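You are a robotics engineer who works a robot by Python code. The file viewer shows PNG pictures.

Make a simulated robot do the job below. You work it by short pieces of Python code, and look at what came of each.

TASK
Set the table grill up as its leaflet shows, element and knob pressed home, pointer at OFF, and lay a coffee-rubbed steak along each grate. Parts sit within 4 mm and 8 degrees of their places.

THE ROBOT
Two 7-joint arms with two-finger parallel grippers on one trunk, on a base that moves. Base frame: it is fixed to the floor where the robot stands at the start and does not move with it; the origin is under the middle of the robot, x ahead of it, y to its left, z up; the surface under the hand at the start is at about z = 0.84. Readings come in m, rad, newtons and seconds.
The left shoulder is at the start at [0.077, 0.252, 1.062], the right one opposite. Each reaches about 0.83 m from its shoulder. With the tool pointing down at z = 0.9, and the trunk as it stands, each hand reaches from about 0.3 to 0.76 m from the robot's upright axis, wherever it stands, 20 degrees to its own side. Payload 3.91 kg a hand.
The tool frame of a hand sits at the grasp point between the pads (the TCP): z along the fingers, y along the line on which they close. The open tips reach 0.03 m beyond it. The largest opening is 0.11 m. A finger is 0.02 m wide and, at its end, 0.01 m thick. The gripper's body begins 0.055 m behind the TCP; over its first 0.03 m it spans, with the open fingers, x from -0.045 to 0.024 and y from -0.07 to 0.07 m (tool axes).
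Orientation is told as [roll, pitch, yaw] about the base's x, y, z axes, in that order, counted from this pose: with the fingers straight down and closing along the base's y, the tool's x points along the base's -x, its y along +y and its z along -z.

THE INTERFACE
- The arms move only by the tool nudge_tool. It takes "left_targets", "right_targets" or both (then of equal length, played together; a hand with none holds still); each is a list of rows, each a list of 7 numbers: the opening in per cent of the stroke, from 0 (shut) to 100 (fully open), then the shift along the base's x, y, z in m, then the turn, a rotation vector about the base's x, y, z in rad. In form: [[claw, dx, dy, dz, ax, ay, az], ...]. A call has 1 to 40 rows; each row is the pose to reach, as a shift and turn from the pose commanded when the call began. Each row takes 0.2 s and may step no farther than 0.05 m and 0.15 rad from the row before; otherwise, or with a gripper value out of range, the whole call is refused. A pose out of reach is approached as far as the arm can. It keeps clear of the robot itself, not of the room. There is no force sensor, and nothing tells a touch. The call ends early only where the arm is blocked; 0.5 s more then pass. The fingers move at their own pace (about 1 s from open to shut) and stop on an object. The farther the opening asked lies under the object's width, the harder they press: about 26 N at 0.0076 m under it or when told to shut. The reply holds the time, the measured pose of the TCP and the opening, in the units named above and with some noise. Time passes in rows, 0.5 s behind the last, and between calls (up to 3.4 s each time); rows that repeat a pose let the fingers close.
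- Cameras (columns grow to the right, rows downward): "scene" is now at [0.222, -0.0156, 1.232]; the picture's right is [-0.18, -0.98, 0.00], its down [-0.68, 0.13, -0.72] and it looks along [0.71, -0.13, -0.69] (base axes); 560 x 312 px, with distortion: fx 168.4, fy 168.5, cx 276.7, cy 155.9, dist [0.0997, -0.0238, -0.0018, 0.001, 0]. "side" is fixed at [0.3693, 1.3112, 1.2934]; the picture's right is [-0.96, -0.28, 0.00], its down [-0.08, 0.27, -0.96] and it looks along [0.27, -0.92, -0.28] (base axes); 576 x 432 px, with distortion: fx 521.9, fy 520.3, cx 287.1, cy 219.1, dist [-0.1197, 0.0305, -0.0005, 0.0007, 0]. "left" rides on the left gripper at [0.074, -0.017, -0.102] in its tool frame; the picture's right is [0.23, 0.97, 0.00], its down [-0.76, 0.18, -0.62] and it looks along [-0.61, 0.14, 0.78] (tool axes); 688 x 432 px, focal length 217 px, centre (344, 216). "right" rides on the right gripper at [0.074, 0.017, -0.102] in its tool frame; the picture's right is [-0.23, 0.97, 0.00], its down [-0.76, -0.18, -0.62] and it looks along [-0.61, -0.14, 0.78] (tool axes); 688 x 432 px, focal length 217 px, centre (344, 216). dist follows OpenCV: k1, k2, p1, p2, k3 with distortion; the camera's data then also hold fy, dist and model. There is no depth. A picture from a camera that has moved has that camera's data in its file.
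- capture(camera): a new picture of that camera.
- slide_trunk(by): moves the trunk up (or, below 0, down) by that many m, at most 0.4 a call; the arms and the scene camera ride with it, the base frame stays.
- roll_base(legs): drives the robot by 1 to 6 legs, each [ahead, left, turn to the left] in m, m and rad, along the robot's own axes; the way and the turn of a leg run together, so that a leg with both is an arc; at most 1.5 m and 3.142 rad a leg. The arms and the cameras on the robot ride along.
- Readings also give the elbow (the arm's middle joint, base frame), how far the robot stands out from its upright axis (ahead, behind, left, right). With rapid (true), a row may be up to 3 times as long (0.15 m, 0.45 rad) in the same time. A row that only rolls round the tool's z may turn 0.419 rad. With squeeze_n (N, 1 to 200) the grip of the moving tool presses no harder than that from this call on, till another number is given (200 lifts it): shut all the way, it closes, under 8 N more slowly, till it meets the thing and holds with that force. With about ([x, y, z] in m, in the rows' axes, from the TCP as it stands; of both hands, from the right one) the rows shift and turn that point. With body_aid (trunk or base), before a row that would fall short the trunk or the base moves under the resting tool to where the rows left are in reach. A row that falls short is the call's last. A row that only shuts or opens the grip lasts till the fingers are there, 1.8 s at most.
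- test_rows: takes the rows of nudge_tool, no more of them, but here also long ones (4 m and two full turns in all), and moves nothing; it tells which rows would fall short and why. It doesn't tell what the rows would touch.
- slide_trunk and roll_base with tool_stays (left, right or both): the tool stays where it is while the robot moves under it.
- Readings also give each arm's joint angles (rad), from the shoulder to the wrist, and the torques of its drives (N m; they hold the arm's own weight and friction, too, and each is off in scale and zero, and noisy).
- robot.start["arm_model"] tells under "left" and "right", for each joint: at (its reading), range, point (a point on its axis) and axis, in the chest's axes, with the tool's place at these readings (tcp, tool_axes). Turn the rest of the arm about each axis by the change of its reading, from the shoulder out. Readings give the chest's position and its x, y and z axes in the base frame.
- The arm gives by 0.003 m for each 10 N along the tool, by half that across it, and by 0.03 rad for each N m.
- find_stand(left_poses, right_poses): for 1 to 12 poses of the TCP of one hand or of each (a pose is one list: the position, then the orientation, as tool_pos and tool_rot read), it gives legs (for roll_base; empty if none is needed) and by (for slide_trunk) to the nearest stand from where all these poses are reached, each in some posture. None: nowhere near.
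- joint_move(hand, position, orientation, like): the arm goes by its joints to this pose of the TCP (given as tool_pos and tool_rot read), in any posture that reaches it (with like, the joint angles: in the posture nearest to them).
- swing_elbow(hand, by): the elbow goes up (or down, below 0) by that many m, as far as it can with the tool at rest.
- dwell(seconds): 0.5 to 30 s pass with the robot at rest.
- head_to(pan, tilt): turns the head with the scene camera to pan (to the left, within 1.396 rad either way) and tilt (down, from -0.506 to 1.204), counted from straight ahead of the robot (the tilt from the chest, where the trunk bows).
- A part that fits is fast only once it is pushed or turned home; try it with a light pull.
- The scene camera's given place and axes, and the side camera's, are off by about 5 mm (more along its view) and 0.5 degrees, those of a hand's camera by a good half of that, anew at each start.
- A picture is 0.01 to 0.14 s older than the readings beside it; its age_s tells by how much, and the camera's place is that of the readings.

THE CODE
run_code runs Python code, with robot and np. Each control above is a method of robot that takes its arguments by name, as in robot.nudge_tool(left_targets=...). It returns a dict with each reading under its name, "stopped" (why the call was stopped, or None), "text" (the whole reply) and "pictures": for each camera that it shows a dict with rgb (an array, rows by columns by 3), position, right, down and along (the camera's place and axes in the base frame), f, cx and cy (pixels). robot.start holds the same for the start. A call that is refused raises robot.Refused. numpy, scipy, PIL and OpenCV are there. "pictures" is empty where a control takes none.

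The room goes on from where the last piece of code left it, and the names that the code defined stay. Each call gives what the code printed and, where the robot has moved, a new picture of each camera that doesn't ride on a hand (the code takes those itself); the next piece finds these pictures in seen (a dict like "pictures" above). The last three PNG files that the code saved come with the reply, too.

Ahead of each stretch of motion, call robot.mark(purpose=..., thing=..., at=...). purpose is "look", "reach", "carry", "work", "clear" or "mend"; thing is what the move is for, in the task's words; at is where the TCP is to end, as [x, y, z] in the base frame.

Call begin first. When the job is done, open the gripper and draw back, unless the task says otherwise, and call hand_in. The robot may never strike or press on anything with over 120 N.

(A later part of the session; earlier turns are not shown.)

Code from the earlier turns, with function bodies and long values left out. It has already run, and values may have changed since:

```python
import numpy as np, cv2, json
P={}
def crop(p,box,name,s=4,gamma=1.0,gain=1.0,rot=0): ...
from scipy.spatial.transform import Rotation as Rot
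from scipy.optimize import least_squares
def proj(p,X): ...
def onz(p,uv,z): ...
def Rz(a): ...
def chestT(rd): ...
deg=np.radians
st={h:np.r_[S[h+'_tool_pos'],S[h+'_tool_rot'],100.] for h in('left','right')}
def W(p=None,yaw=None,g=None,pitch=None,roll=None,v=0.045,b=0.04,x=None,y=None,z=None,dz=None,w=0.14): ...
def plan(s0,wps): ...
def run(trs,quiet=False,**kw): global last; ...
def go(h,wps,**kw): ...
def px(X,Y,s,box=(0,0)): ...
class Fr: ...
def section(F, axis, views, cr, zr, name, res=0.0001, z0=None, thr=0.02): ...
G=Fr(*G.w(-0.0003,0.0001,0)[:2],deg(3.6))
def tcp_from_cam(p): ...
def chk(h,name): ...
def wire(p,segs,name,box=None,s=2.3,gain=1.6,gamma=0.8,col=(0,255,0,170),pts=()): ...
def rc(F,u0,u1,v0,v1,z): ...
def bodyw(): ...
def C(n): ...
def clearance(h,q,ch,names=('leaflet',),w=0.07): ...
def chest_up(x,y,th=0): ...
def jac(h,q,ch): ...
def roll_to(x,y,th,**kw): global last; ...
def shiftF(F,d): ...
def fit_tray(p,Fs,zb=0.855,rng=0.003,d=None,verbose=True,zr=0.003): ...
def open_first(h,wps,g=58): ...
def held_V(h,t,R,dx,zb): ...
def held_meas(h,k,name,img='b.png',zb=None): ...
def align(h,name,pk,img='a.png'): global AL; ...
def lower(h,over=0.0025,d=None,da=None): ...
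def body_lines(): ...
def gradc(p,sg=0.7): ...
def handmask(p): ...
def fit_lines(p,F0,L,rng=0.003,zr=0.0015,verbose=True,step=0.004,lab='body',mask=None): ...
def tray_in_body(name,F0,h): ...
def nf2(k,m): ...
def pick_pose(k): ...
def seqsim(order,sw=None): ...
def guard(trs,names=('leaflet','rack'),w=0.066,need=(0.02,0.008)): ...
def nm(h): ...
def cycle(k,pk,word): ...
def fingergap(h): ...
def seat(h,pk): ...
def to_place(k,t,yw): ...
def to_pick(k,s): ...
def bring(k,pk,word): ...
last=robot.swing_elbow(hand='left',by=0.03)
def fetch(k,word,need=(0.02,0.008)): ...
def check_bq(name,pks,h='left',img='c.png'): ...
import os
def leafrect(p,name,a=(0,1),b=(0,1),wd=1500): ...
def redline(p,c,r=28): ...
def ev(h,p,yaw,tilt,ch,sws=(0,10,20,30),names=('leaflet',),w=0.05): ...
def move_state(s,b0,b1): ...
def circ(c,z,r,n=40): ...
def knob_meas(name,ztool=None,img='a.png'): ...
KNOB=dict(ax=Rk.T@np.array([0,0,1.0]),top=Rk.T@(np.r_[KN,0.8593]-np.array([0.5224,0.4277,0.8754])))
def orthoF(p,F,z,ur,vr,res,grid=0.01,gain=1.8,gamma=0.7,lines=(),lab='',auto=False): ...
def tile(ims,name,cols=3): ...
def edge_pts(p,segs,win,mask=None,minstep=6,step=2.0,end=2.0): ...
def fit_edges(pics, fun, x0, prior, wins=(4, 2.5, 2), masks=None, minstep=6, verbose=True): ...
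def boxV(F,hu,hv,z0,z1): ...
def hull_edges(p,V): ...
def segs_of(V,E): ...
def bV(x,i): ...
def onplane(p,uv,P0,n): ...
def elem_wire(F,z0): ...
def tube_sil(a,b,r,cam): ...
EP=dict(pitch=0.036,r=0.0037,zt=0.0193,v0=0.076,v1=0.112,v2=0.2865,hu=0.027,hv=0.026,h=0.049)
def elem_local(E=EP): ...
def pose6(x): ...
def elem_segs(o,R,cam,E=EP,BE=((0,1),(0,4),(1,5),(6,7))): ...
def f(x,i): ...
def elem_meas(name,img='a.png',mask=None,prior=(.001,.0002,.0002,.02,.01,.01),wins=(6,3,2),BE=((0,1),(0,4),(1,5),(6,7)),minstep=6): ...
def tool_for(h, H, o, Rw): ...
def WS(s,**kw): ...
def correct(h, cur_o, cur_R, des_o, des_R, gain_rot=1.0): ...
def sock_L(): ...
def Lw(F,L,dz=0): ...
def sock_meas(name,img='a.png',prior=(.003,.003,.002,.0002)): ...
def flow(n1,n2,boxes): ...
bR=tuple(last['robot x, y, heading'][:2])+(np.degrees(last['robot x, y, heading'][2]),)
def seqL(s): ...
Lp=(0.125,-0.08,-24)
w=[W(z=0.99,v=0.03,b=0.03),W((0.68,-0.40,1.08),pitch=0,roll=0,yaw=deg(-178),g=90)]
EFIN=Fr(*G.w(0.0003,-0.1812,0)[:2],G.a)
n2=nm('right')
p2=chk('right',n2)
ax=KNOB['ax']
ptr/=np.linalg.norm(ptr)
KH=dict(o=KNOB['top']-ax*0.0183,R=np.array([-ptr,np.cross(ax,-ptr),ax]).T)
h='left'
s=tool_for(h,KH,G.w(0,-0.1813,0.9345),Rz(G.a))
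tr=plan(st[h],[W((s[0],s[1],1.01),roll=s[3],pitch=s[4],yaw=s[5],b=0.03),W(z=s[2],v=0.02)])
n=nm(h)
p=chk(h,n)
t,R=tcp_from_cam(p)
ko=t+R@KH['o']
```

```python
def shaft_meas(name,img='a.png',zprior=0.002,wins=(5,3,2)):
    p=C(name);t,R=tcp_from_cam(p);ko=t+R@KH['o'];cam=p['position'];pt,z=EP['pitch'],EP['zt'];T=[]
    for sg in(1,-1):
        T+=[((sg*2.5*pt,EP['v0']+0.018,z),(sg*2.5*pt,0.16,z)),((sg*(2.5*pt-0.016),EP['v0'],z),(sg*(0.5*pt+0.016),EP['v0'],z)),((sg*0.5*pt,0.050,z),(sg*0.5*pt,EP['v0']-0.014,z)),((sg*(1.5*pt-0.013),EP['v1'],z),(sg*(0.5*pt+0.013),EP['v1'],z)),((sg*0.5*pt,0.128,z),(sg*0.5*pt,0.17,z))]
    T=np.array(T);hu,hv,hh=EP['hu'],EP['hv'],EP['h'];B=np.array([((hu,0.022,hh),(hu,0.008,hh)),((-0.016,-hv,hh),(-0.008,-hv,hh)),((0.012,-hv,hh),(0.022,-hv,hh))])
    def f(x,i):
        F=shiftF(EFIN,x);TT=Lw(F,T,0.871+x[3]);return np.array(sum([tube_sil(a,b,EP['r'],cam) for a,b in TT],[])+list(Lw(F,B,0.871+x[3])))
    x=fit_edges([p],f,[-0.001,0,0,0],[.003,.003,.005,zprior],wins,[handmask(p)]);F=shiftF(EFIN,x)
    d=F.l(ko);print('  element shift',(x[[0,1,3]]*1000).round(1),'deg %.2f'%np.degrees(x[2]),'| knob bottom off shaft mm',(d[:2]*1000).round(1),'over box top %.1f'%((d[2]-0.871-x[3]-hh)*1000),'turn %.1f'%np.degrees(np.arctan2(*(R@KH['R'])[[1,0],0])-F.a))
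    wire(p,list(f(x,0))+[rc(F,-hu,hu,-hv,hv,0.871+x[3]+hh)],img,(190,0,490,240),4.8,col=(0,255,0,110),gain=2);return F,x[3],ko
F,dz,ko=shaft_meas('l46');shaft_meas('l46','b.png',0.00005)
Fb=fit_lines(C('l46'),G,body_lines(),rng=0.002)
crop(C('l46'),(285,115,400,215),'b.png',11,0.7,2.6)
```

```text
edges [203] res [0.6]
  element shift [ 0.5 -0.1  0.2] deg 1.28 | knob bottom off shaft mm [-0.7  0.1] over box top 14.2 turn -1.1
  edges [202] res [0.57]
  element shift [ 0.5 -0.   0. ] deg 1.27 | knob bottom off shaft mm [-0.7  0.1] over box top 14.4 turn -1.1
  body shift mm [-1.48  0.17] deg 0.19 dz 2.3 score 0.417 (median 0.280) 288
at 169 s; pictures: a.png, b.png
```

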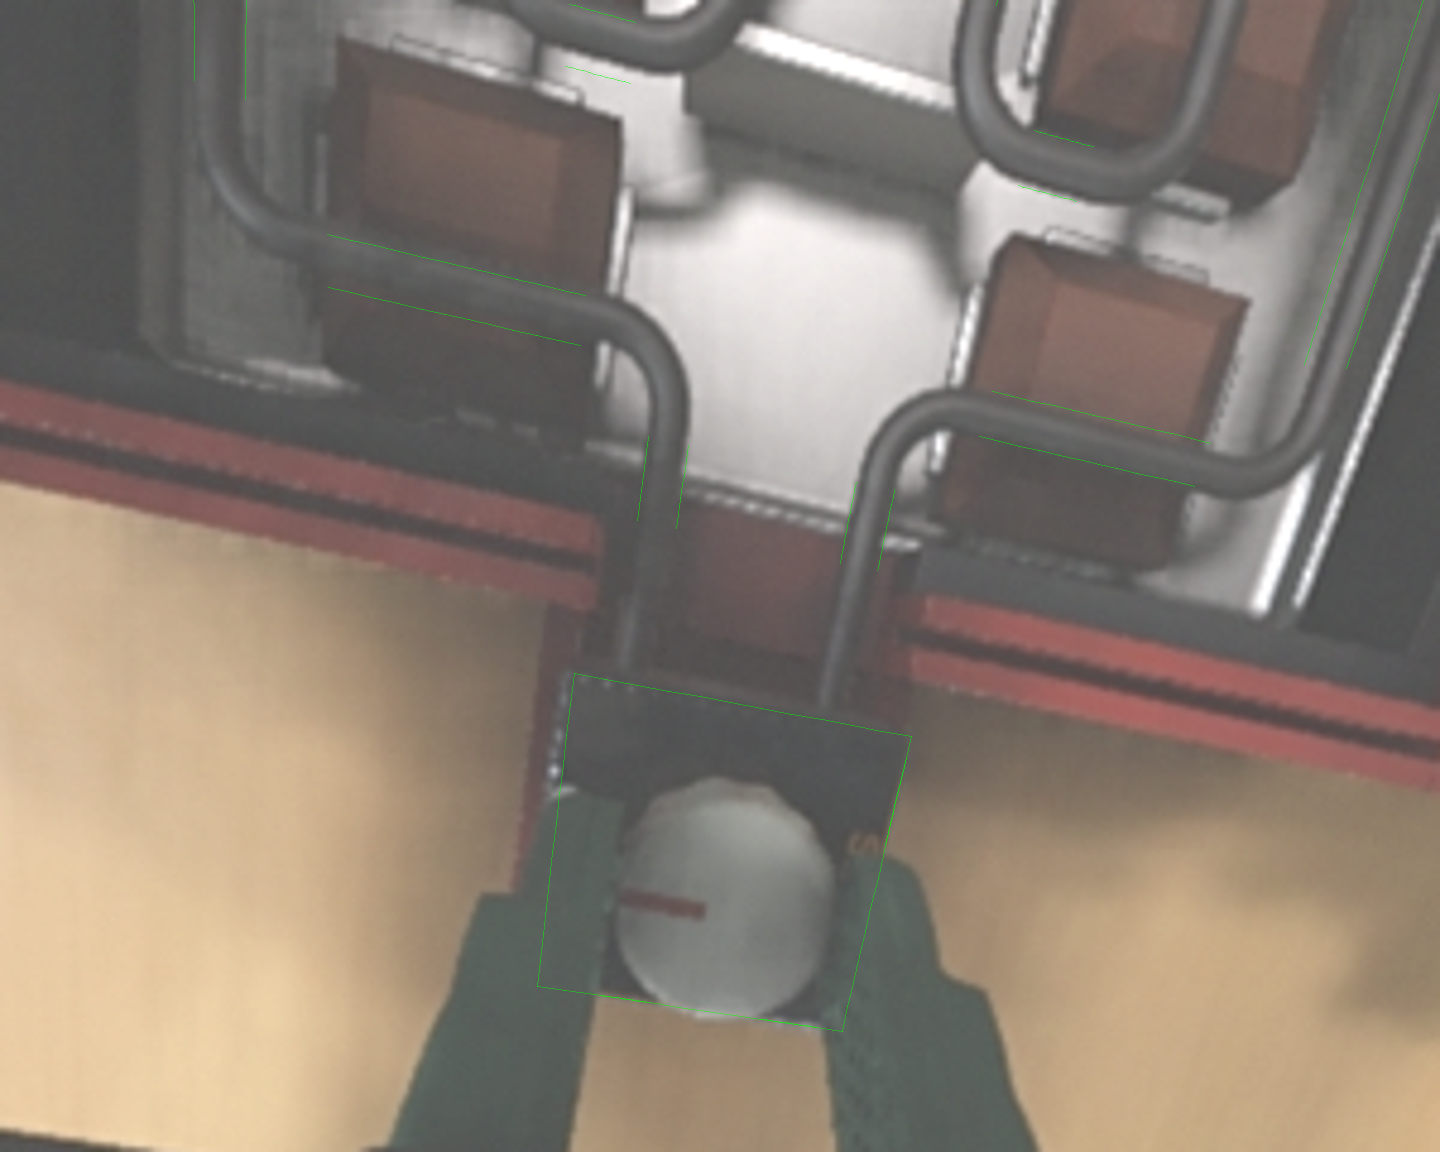

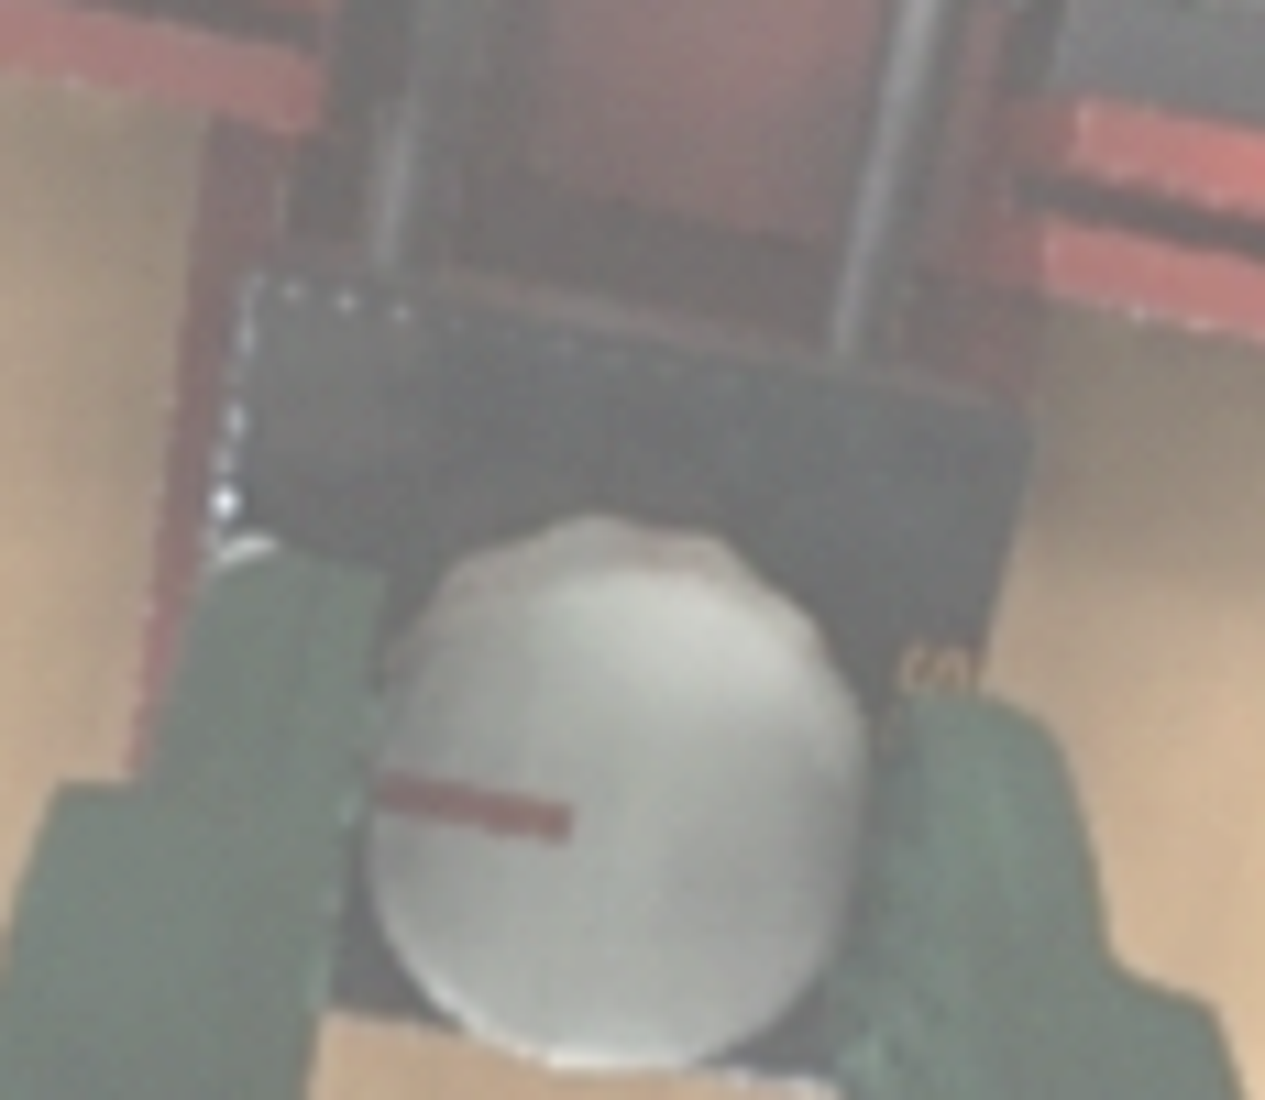

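```python
p=C('l46');bx=(285,115)
pts=dict(front=[(255,280),(237,420),(225,500)],back=[(1034,440),(1010,560),(988,665)],near=[(293,292),(402,312),(600,345),(740,372)],far=[(330,1013),(440,1028),(740,1073),(830,1088)])
for z in(0.9206,0.922):
    for k,v in pts.items(): print(z,k,[(G.l(onz(p,px(*q,11,bx),z))[:2]*1000).round(1).tolist() for q in v])
t,R=tcp_from_cam(p);print('knob',(G.l(t+R@KH['o'])*1000).round(1))
top=t+R@KNOB['top'];print('top',(G.l(top)*1000).round(1),[(G.l(onz(p,px(*q,11,bx),top[2]))[:2]*1000).round(1).tolist() for q in((385,790),(570,822),(368,860),(862,830),(610,1070),(640,565))])
print('skirt',[(G.l(onz(p,px(*q,11,bx),top[2]-0.0183))[:2]*1000).round(1).tolist() for q in((440,565),(595,512),(722,535),(820,630))])
section(G,'v',[('l46',(-0.168,-0.158))],(-0.04,0.04),(0.87,0.93),'a.png',z0=0.9206,thr=0.03,res=0.0001)
section(G,'v',[('l46',(-0.128,-0.12))],(-0.03,0.03),(0.87,0.93),'a.png',z0=0.8907,thr=0.05,res=0.0001);os.remove('a.png')
```

```text
0.9206 front [[-27.4, -156.8], [-27.3, -165.9], [-27.4, -171.3]]
0.9206 back [[26.6, -156.5], [27.1, -164.8], [27.4, -172.3]]
0.9206 near [[-24.9, -157.1], [-17.6, -156.9], [-4.2, -156.3], [5.5, -156.2]]
0.9206 far [[-14.7, -206.9], [-6.5, -206.6], [16.6, -206.1], [23.7, -206.1]]
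0.922 front [[-27.3, -156.7], [-27.2, -165.8], [-27.3, -171.1]]
0.922 back [[26.3, -156.4], [26.7, -164.6], [27.1, -172.1]]
0.922 near [[-24.8, -157.0], [-17.6, -156.8], [-4.3, -156.2], [5.3, -156.1]]
0.922 far [[-14.7, -206.3], [-6.5, -206.1], [16.3, -205.6], [23.3, -205.6]]
knob [   0.1 -181.1  935.1]
top [   0.1 -181.1  953.4] [[-13.6, -181.0], [-2.7, -180.9], [-13.9, -185.3], [14.3, -178.2], [2.6, -195.7], [-1.7, -165.5]]
skirt [[-12.5, -170.6], [-3.4, -165.4], [4.8, -165.3], [12.4, -170.0]]
l46 cam (-0.0146,1.0894) -56.8(0.04) -54.9(0.04) -41.5(0.03) -39.2(0.04) -35.8(0.04) -31.6(0.30) -28.1(0.31) -26.9(0.33) -14.2(0.03) 7.5(0.05) 26.8(0.31) 31.1(0.03) 36.8(0.03)
l46 cam (-0.0146,1.0894) -46.6(0.05) -43.8(0.06) -39.9(0.07) -31.9(0.13) -28.8(0.08) -23.9(0.06) -22.2(0.36) -20.6(0.20) -18.6(0.07) -15.5(0.47) -11.0(0.10) -9.2(0.06) -7.0(0.08) -3.6(0.13) -2.2(0.08) -0.2(0.08) 1.3(0.07) 3.3(0.09) 4.7(0.05) 6.7(0.07) 10.2(0.09) 11.5(0.05) 14.1(0.72) 15.6(0.45) 18.2(0.32) 20.7(0.40) 22.6(0.06) 27.0(0.23) 30.6(0.10) 34.2(0.06) 38.2(0.06) 43.2(0.05)
at 169 s; pictures: none, as the robot has not moved
```

```python
h='left';s0=st[h].copy();d=G.w(-0.0006,-0.0001,0)-G.w(0,0,0)
go(h,[W(s0[:3]+d+[0,0,-0.003],v=0.004,b=0.0),W(z=s0[2]-0.0114,v=0.004)])
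n=nm(h);p=chk(h,n)
def knob_rel(name,ref='l46'):
    flow(ref,name,{'pointer':(315,178,345,198)})
    p=C(name);t,R=tcp_from_cam(p);print('knob in G',(G.l(t+R@KH['o'])*1000).round(1))
    Fb=fit_lines(p,G,body_lines(),rng=0.002);print(' in fitted body',((Fb.l(t+R@KH['o'])-[0,0,Fb.dz])*1000).round(1))
    crop(p,(285,115,400,215),'b.png',11,0.7,2.6)
knob_rel(n)
```

```text
left pos [0.4179, -0.2813, 0.9573] rot [ -0.1  16.9 -87.2] w 0.0309 err mm [ 0.6 -0.2 -0.2] 
   q [ 1.628 -0.148 -1.847  1.37   1.665 -1.566  0.405] elbow [0.4995, -0.0489, 1.2223] sw 9 tq [18.0, 0.06, 7.84, 1.59, 0.04, -0.34, 0.12]
t 169.9 stopped None base [0.1259, -0.0771, -0.415] chest [0.1171, -0.0712, 1.2598] [0.9086, -0.3942, -0.1378]
{"left joints allow a turn about the tool's z of": [3.316, -2.618]}
l47 tcp by camera [0.4172, -0.2812, 0.9572] [ -0.14  16.92 -87.22] minus cmd mm [-0.  -0.1 -0.3]
  l46 l47 pointer [-0.1   0.02] cc 0.99
knob in G [  -0.7 -181.5  922.8]
  body shift mm [-1.89 -0.47] deg 0.25 dz 2.2 score 0.412 (median 0.271) 280
 in fitted body [   0.3 -181.1  920.6]
at 170 s; pictures: scene, side, b.png
```

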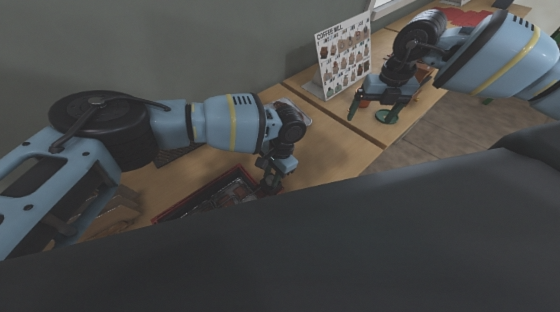

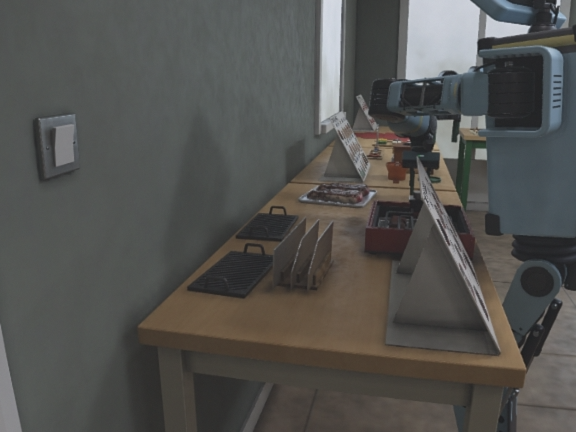

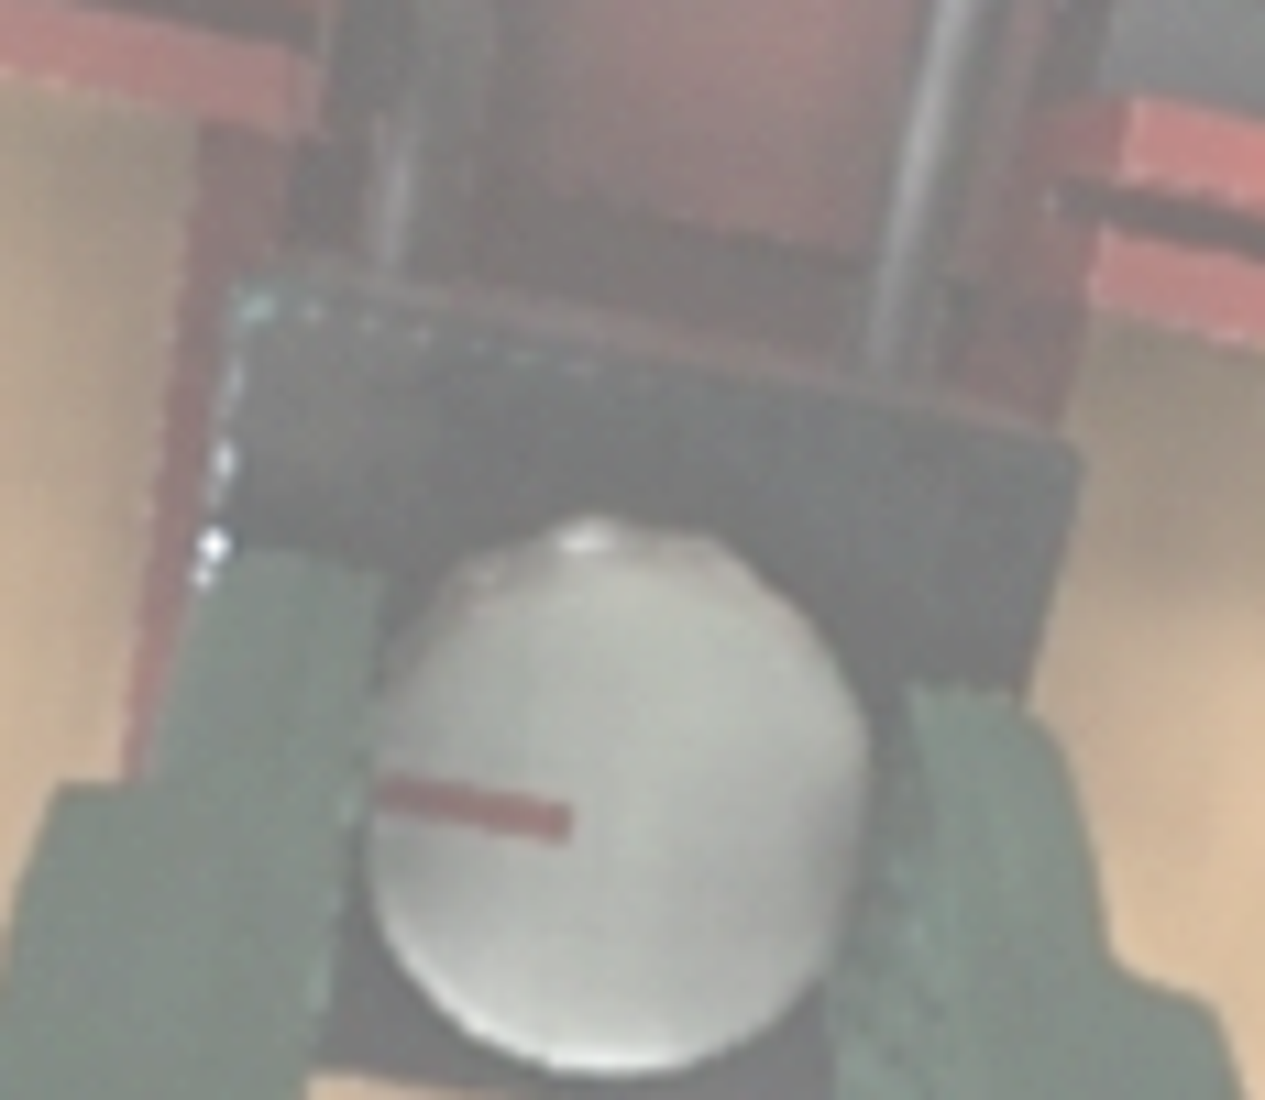

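```python
h='left';s0=st[h].copy()
robot.mark(purpose="work", thing="knob", at=[float(s0[0]),float(s0[1]),float(s0[2]-0.003)])
go(h,[W(z=s0[2]-0.009,v=0.003)])
nk1=nm(h);p=chk(h,nk1);knob_rel(nk1)
BXK={'rimL':(200,70,310,125),'rimR':(385,115,470,160),'boxedge':(360,150,392,176),'far':(312,208,330,218)}
flow('l47',nk1,BXK)
```

```text
left pos [0.4189, -0.2805, 0.9558] rot [ -0.1  17.1 -87.3] w 0.0309 err mm [1.6 0.6 7.3] 
   q [ 1.621 -0.155 -1.848  1.356  1.663 -1.571  0.398] elbow [0.4968, -0.0503, 1.2201] sw 9 tq [10.88, -0.26, 3.42, 0.97, -0.51, 0.66, 0.03]
t 171.0 stopped None base [0.1259, -0.0771, -0.415] chest [0.1164, -0.0723, 1.2606] [0.9089, -0.3943, -0.1357]
{"left joints allow a turn about the tool's z of": [3.316, -2.618]}
l48 tcp by camera [0.4175, -0.2816, 0.9567] [  0.03  17.2  -87.17] minus cmd mm [ 0.3 -0.5  8.2]
  l46 l48 pointer [-0.13  0.02] cc 0.99
knob in G [  -0.4 -181.8  922.3]
  body shift mm [-2.66 -0.32] deg 0.21 dz 0.2 score 0.390 (median 0.262) 280
 in fitted body [   1.6 -181.5  922.1]
  l47 l48 rimL [ 0.21 -0.53] cc 0.99
  l47 l48 rimR [ 0.98 -0.15] cc 0.99
  l47 l48 boxedge [0.7  0.33] cc 0.99
  l47 l48 far [-0.01  0.12] cc 1.00
at 171 s; pictures: scene, side, b.png
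```

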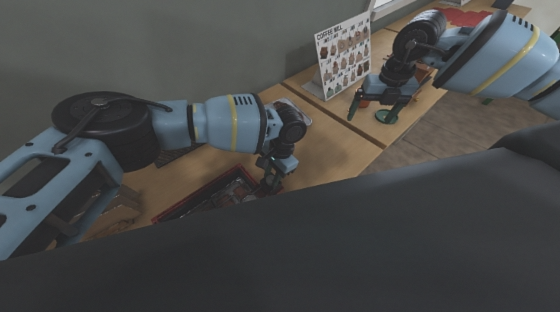

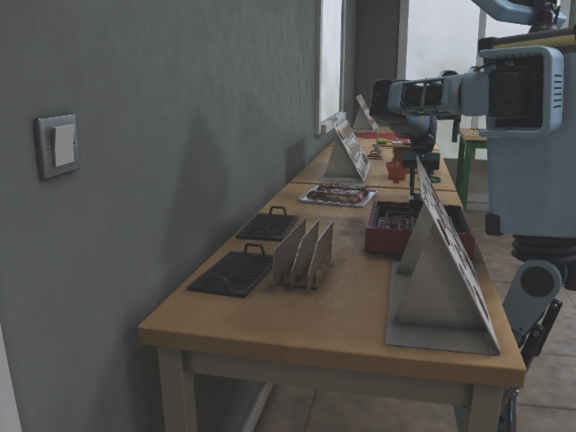

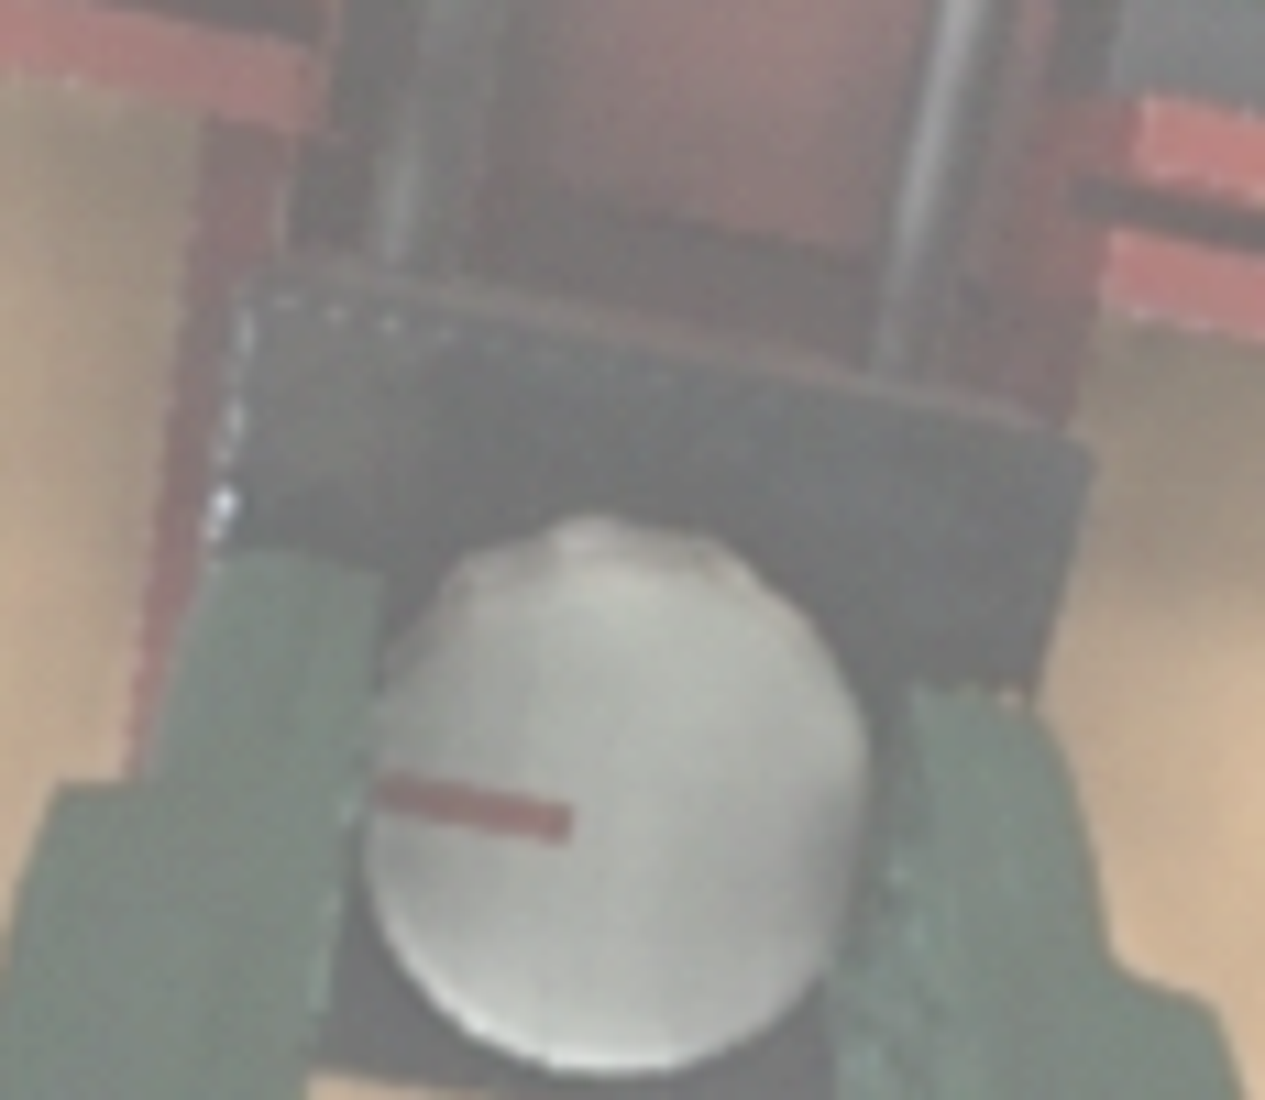

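```python
h='left'
go(h,[W(z=0.9590,v=0.005)])
nk2=nm(h);p=chk(h,nk2);knob_rel(nk2)
flow(nk1,nk2,BXK)
```

```text
left pos [0.4185, -0.28, 0.9599] rot [ -0.2  16.9 -87.3] w 0.0309 err mm [1.2 1.1 0.9] 
   q [ 1.628 -0.148 -1.841  1.374  1.663 -1.573  0.407] elbow [0.5038, -0.0486, 1.2217] sw 9 tq [17.15, -0.21, 7.97, 1.38, 0.12, -0.41, 0.04]
t 172.3 stopped None base [0.1258, -0.0771, -0.415] chest [0.117, -0.0728, 1.2597] [0.9087, -0.3943, -0.1374]
{"left joints allow a turn about the tool's z of": [3.316, -2.618]}
l49 tcp by camera [0.417, -0.2807, 0.96] [ -0.05  16.91 -87.25] minus cmd mm [-0.3  0.4  1. ]
  l46 l49 pointer [-0.11  0.07] cc 0.99
knob in G [  -0.9 -181.1  925.6]
  body shift mm [-0.04  0.24] deg 0.20 dz 1.0 score 0.404 (median 0.269) 283
 in fitted body [  -1.5 -181.3  924.5]
  l48 l49 rimL [0.13 0.46] cc 0.99
  l48 l49 rimR [-2.04 -0.18] cc 0.99
  l48 l49 boxedge [-0.88 -1.13] cc 0.99
  l48 l49 far [-0.23 -0.98] cc 0.95
at 172 s; pictures: scene, side, b.png
```

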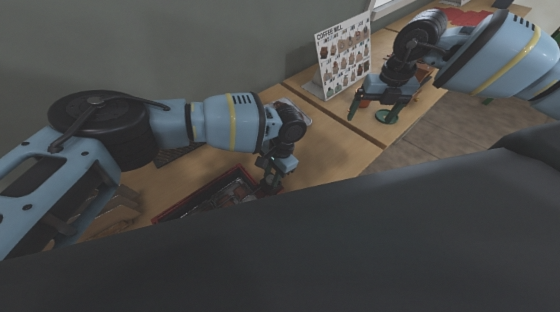

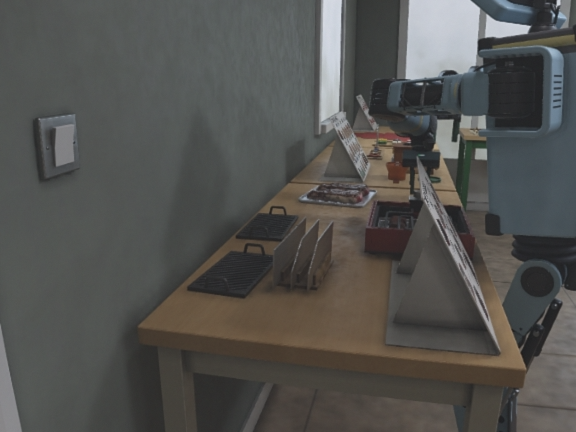

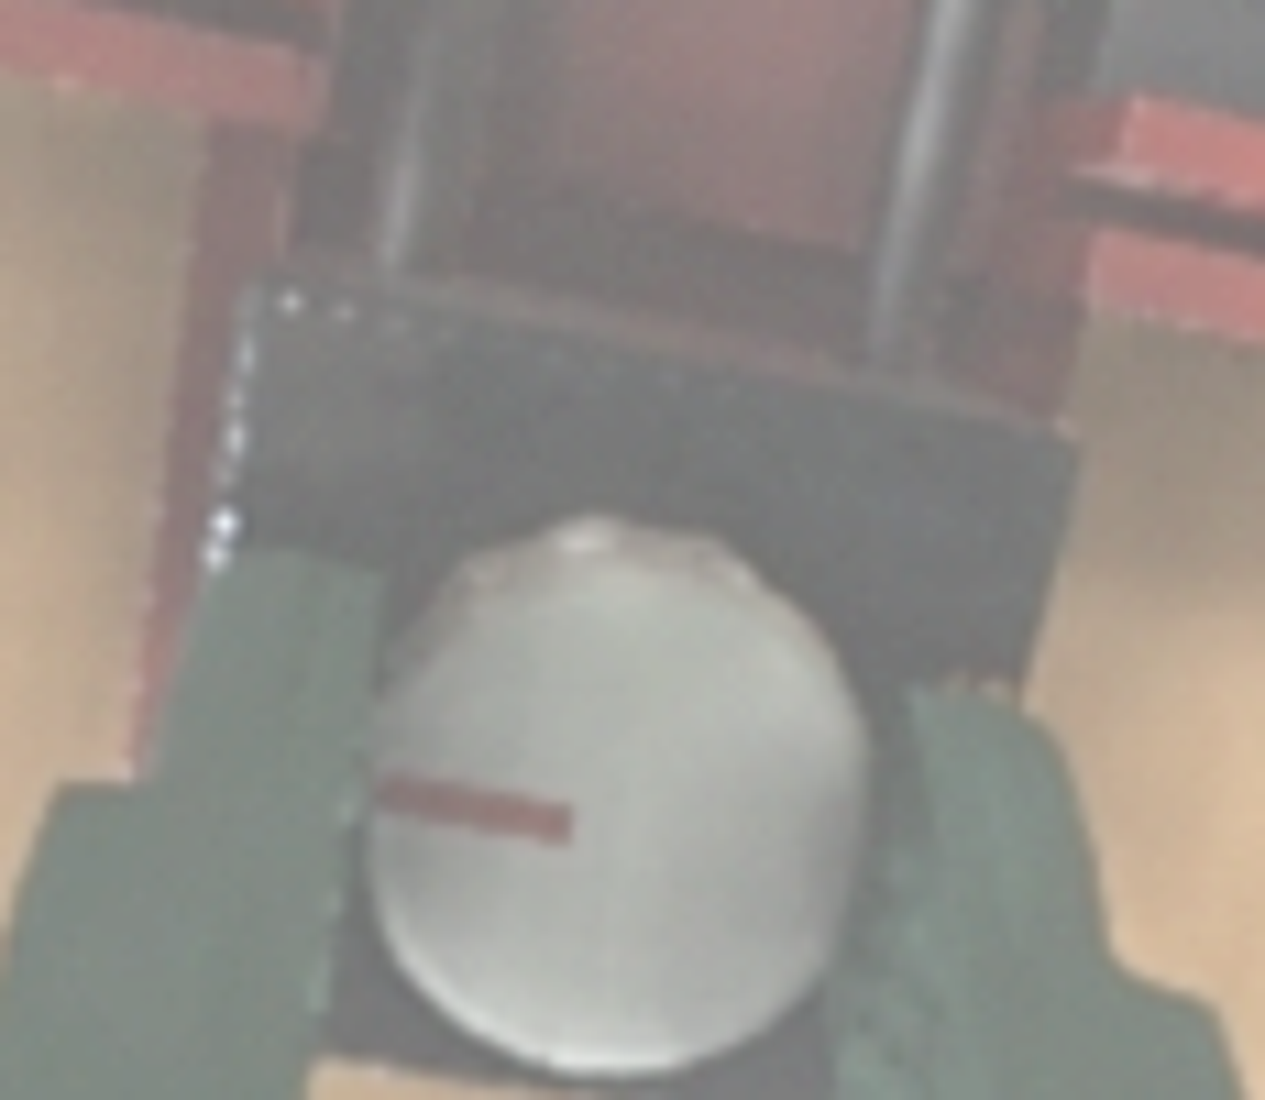

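```python
from scipy.ndimage import map_coordinates as mc_, gaussian_filter as gf_
def rel_motion(n1,n2,X,rot=True):
    # camera motion from picture n1 to n2 (base axes), from the look of known 3D points X
    p1=C(n1);p2=C(n2);a=[gf_(np.log(P[n]['rgb'].astype(float)+10),(0.8,0.8,0)) for n in(n1,n2)]
    uv=proj(p1,X);m=handmask(p1);ok=np.isfinite(uv).all(1);ok[ok]&=(uv[ok,0]>8)&(uv[ok,0]<680)&(uv[ok,1]>8)&(uv[ok,1]<424);ok[ok]&=m[uv[ok,1].astype(int),uv[ok,0].astype(int)];X=X[ok];uv=uv[ok]
    sm=lambda A,u:np.stack([mc_(A[...,k],[u[:,1],u[:,0]],order=1) for k in range(3)],1);I=sm(a[0],uv);t,R=tcp_from_cam(p1);c=t+R[:,2]*0.035
    dR0=Rot.from_matrix(tcp_from_cam(p2)[1]@R.T).as_rotvec()
    def res(x):
        Rr=Rot.from_rotvec(x[3:]).as_matrix();Y=(X-c-x[:3])@Rr+c;d=sm(a[1],proj(p1,Y))-I;return np.r_[(d-np.median(d,0)).ravel(),(x[3:]-dR0)/0.002*0.3]
    s=least_squares(res,np.r_[(tcp_from_cam(p2)[0]-t)*0.7,dR0],loss='soft_l1',f_scale=0.03,x_scale=0.001,diff_step=None)
    print(n1,'->',n2,'hand moved mm',(s.x[:3]*1000).round(2),'deg',np.degrees(s.x[3:]).round(2),'rms %.3f'%np.sqrt(np.mean(s.fun**2)),len(X));return s.x
def gridpts(u0,u1,v0,v1,z,du=0.001,dv=0.0005): U,V=np.meshgrid(np.arange(u0,u1,du),np.arange(v0,v1,dv));return G.w(U.ravel(),V.ravel(),z)
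XR=np.vstack([gridpts(-0.125,-0.023,-0.150,-0.132,0.9145),gridpts(0.023,0.137,-0.150,-0.132,0.9145),gridpts(0.119,0.137,-0.132,-0.05,0.9145,0.0005,0.001),gridpts(-0.133,-0.120,-0.132,-0.05,0.9075,0.0005,0.001),gridpts(0.022,0.033,-0.172,-0.153,0.921,0.0004),gridpts(-0.015,-0.005,-0.211,-0.203,0.921,0.0004)])
for a,b in(('l47','l48'),('l48','l49'),('l47','l49'),('l46','l47')): rel_motion(a,b,XR)
XE=np.vstack([gridpts(0.023,0.13,-0.150,-0.132,0.9145),gridpts(0.026,0.038,-0.216,-0.16,0.882,0.0005,0.001),gridpts(-0.01,0.03,-0.217,-0.209,0.882)])
for a,b in(('r40','r41'),('r41','r42'),('r39','r40')): rel_motion(a,b,XE)
```

```text
l47 -> l48 hand moved mm [-0.38 -0.32 -1.03] deg [ 0.18 -0.02  0.05] rms 0.015 13100
l48 -> l49 hand moved mm [0.11 0.14 3.4 ] deg [-0.25 -0.05 -0.04] rms 0.017 13086
l47 -> l49 hand moved mm [-0.22 -0.18  2.3 ] deg [-0.04 -0.04  0.  ] rms 0.015 13100
l46 -> l47 hand moved mm [ -0.55   0.24 -12.13] deg [-0.    0.08 -0.05] rms 0.157 13241
r40 -> r41 hand moved mm [ 0.29 -1.73 -0.71] deg [-0.04  0.08 -0.27] rms 0.057 4890
r41 -> r42 hand moved mm [0.11 0.   0.  ] deg [-0.   -0.07 -0.01] rms 0.011 4890
r39 -> r40 hand moved mm [ -2.6    3.97 -26.22] deg [-0.59 -7.44 -4.35] rms 0.227 4794
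at 172 s; pictures: none, as the robot has not moved
```

```python
h='left';s0=st[h].copy()
robot.mark(purpose="work", thing="knob", at=[float(s0[0]),float(s0[1]),0.9555])
tr=plan(s0,[W(z=0.9455,v=0.003)]);tr=np.vstack([tr,tr[-1],tr[-1]])
run({h:tr});nk3=nm(h);p=chk(h,nk3);rel_motion('l48',nk3,XR);flow('l48',nk3,{'pointer':(315,178,345,198)});crop(p,(285,115,400,215),'b.png',11,0.7,2.6)
```

```text
left pos [0.4177, -0.2822, 0.9543] rot [  0.1  17.1 -87.1] w 0.031 err mm [ 0.4 -1.1  8.8] 
   q [ 1.616 -0.155 -1.847  1.354  1.655 -1.573  0.4  ] elbow [0.5009, -0.0516, 1.2181] sw 9 tq [9.86, -0.35, 2.54, 2.2, -0.18, 0.83, 0.08]
t 173.9 stopped None base [0.1259, -0.0771, -0.415] chest [0.1163, -0.0723, 1.2601] [0.9088, -0.3943, -0.1365]
{"left joints allow a turn about the tool's z of": [3.316, -2.618]}
l50 tcp by camera [0.418, -0.2817, 0.9554] [ -0.03  17.15 -87.19] minus cmd mm [ 0.8 -0.6  9.9]
l48 -> l50 hand moved mm [ 0.31 -0.2  -1.88] deg [ 0.01 -0.21 -0.  ] rms 0.018 13086
  l48 l50 pointer [-0.14  0.37] cc 0.99
at 174 s; pictures: scene, side, b.png
```

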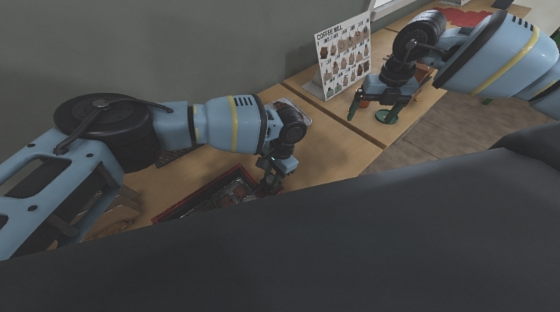

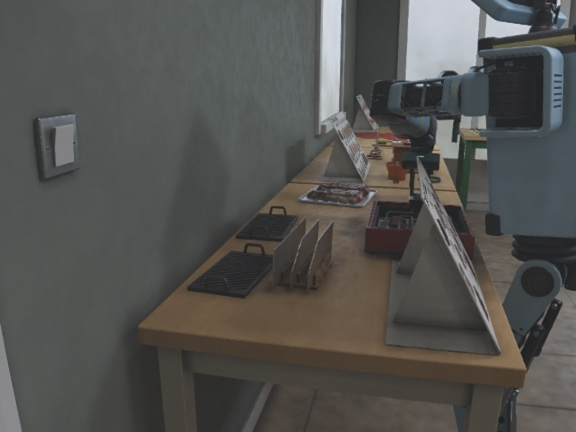

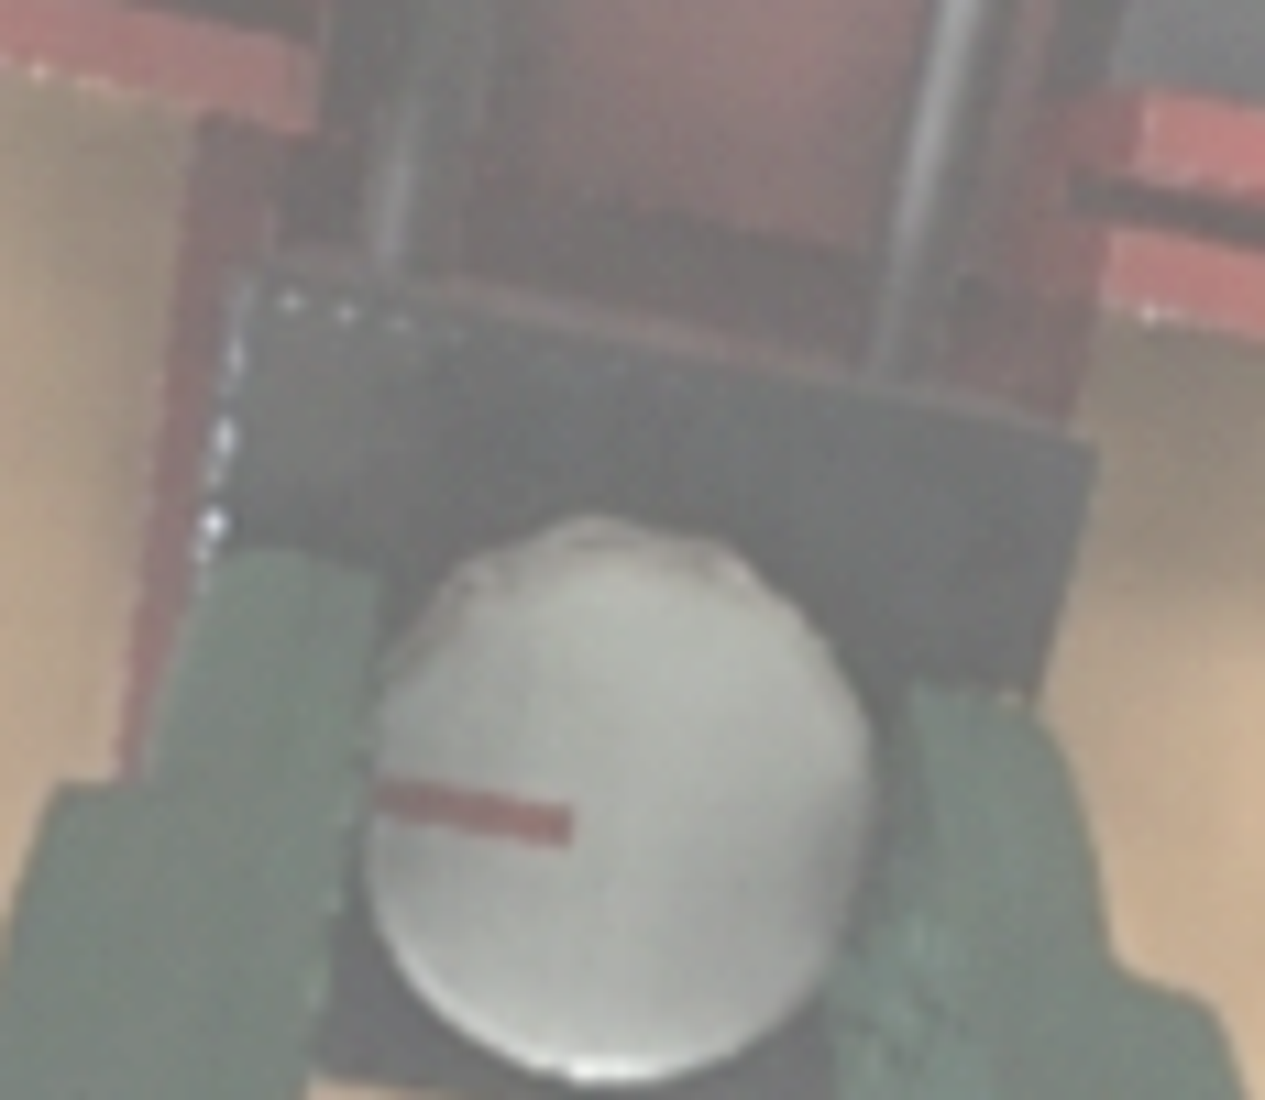

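```python
h='left'
go(h,[W(z=0.9560,v=0.004)])
nk4=nm(h);p=chk(h,nk4);rel_motion(nk3,nk4,XR);rel_motion('l48',nk4,XR);flow('l48',nk4,{'pointer':(315,178,345,198)});crop(p,(285,115,400,215),'b.png',11,0.7,2.6)
```

```text
left pos [0.4169, -0.2803, 0.9565] rot [ -0.1  16.7 -87.2] w 0.031 err mm [-0.4  0.8  0.5] 
   q [ 1.621 -0.148 -1.84   1.372  1.655 -1.573  0.407] elbow [0.4997, -0.0489, 1.2217] sw 9 tq [16.82, 0.01, 8.48, 1.6, 0.16, -0.43, 0.02]
t 175.1 stopped None base [0.1258, -0.0771, -0.415] chest [0.117, -0.072, 1.2596] [0.9086, -0.3942, -0.138]
{"left joints allow a turn about the tool's z of": [3.316, -2.618]}
l51 tcp by camera [0.4181, -0.2801, 0.9576] [ -0.01  16.89 -87.27] minus cmd mm [0.9 0.9 1.6]
l50 -> l51 hand moved mm [-0.36  0.27  2.73] deg [-0.28  0.16 -0.05] rms 0.017 13065
l48 -> l51 hand moved mm [-0.05  0.07  0.82] deg [-0.25 -0.05 -0.04] rms 0.014 13086
  l48 l51 pointer [-0.15  0.31] cc 0.99
at 175 s; pictures: scene, side, b.png
```

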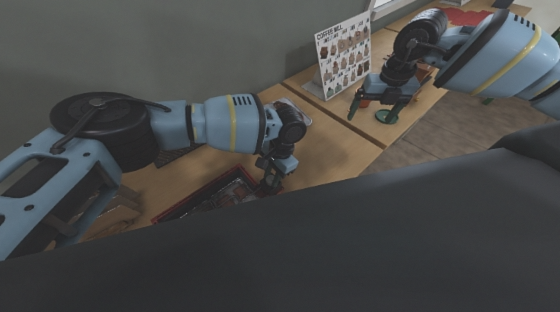

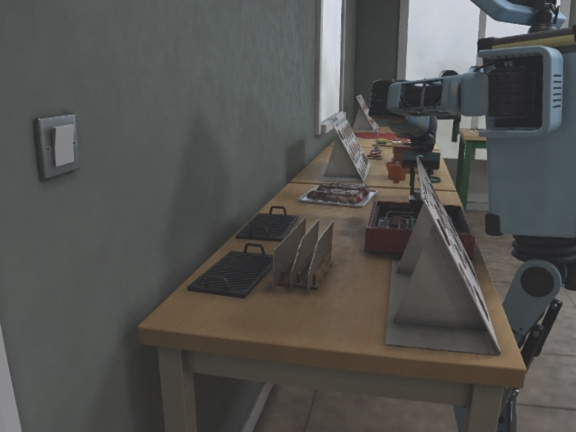

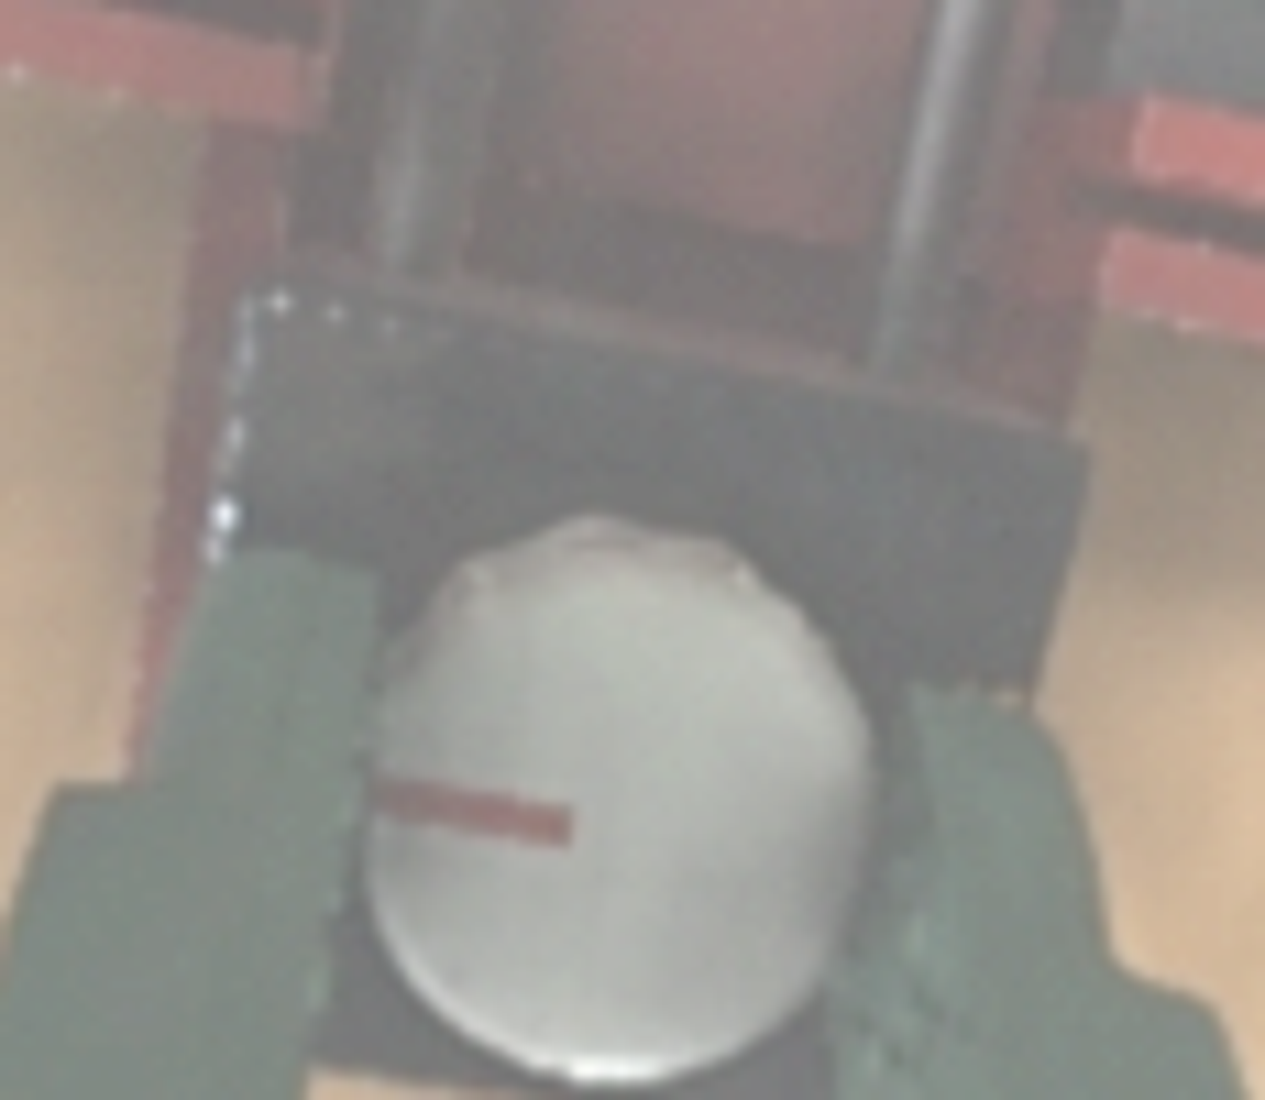

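```python
def wrench(n,refs):
    rd=P[n]['rd'];h=P[n]['cam'];q=np.array(rd[h+'_joint angles']);J=jac(h,q,chestT(rd))[2]
    d=np.array(rd[h+'_joint torques'])-np.mean([P[r]['rd'][h+'_joint torques'] for r in refs],0);sg=np.array([.5,.5,.4,.5,.12,.12,.08])
    A=np.vstack([J.T/sg[:,None],np.diag([0,0,0,2,2,2.])]);w=np.linalg.lstsq(A,np.r_[d/sg,np.zeros(6)],rcond=None)[0];print(n,'hand pushes with N',w[:3].round(1),'Nm',w[3:].round(2),'res',(J.T@w-d).round(2))
for n in('r40','r41','r42'): wrench(n,['r39'])
for n in('l48','l49','l50','l51'): wrench(n,['l46','l47'])
leafrect(C('s6'),'a.png',(0,1),(0,1),1400)
leafrect(C('leaf'),'b.png',(0.55,0.95),(0.70,0.98),1300)
leafrect(C('left0'),'c.png',(0,1),(0,1),1400)
```

```text
r40 hand pushes with N [-0.8 -4.   0.6] Nm [ 0.8  -0.13 -0.07] res [-0.36 -0.5   0.33 -0.34  0.02  0.06  0.  ]
r41 hand pushes with N [ -4.8   0.7 -27.5] Nm [ 0.82 -0.32 -0.16] res [ 0.21 -0.52 -0.06 -0.46  0.04  0.04  0.  ]
r42 hand pushes with N [-5.8 -2.6  6.1] Nm [ 0.34 -0.36 -0.12] res [ 0.4  -0.21 -0.22 -0.32  0.03  0.   -0.  ]
l48 hand pushes with N [  0.   -4.3 -19.7] Nm [ 0.7  -0.05 -0.09] res [ 0.47  0.31 -0.25  0.68  0.02  0.06  0.01]
l49 hand pushes with N [ 0.  -2.1 -1. ] Nm [ 0.5   0.09 -0.04] res [ 0.25  0.23 -0.12  0.53 -0.    0.04  0.01]
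l50 hand pushes with N [ -2.1  -1.4 -21.8] Nm [ 0.28 -0.12 -0.06] res [ 0.08  0.17 -0.02  0.23  0.    0.02  0.  ]
l51 hand pushes with N [-0.1 -1.5 -0.4] Nm [ 0.38  0.13 -0.04] res [ 0.68  0.03 -0.46  0.42  0.03  0.06  0.01]
at 175 s; pictures: a.png, b.png, c.png
```

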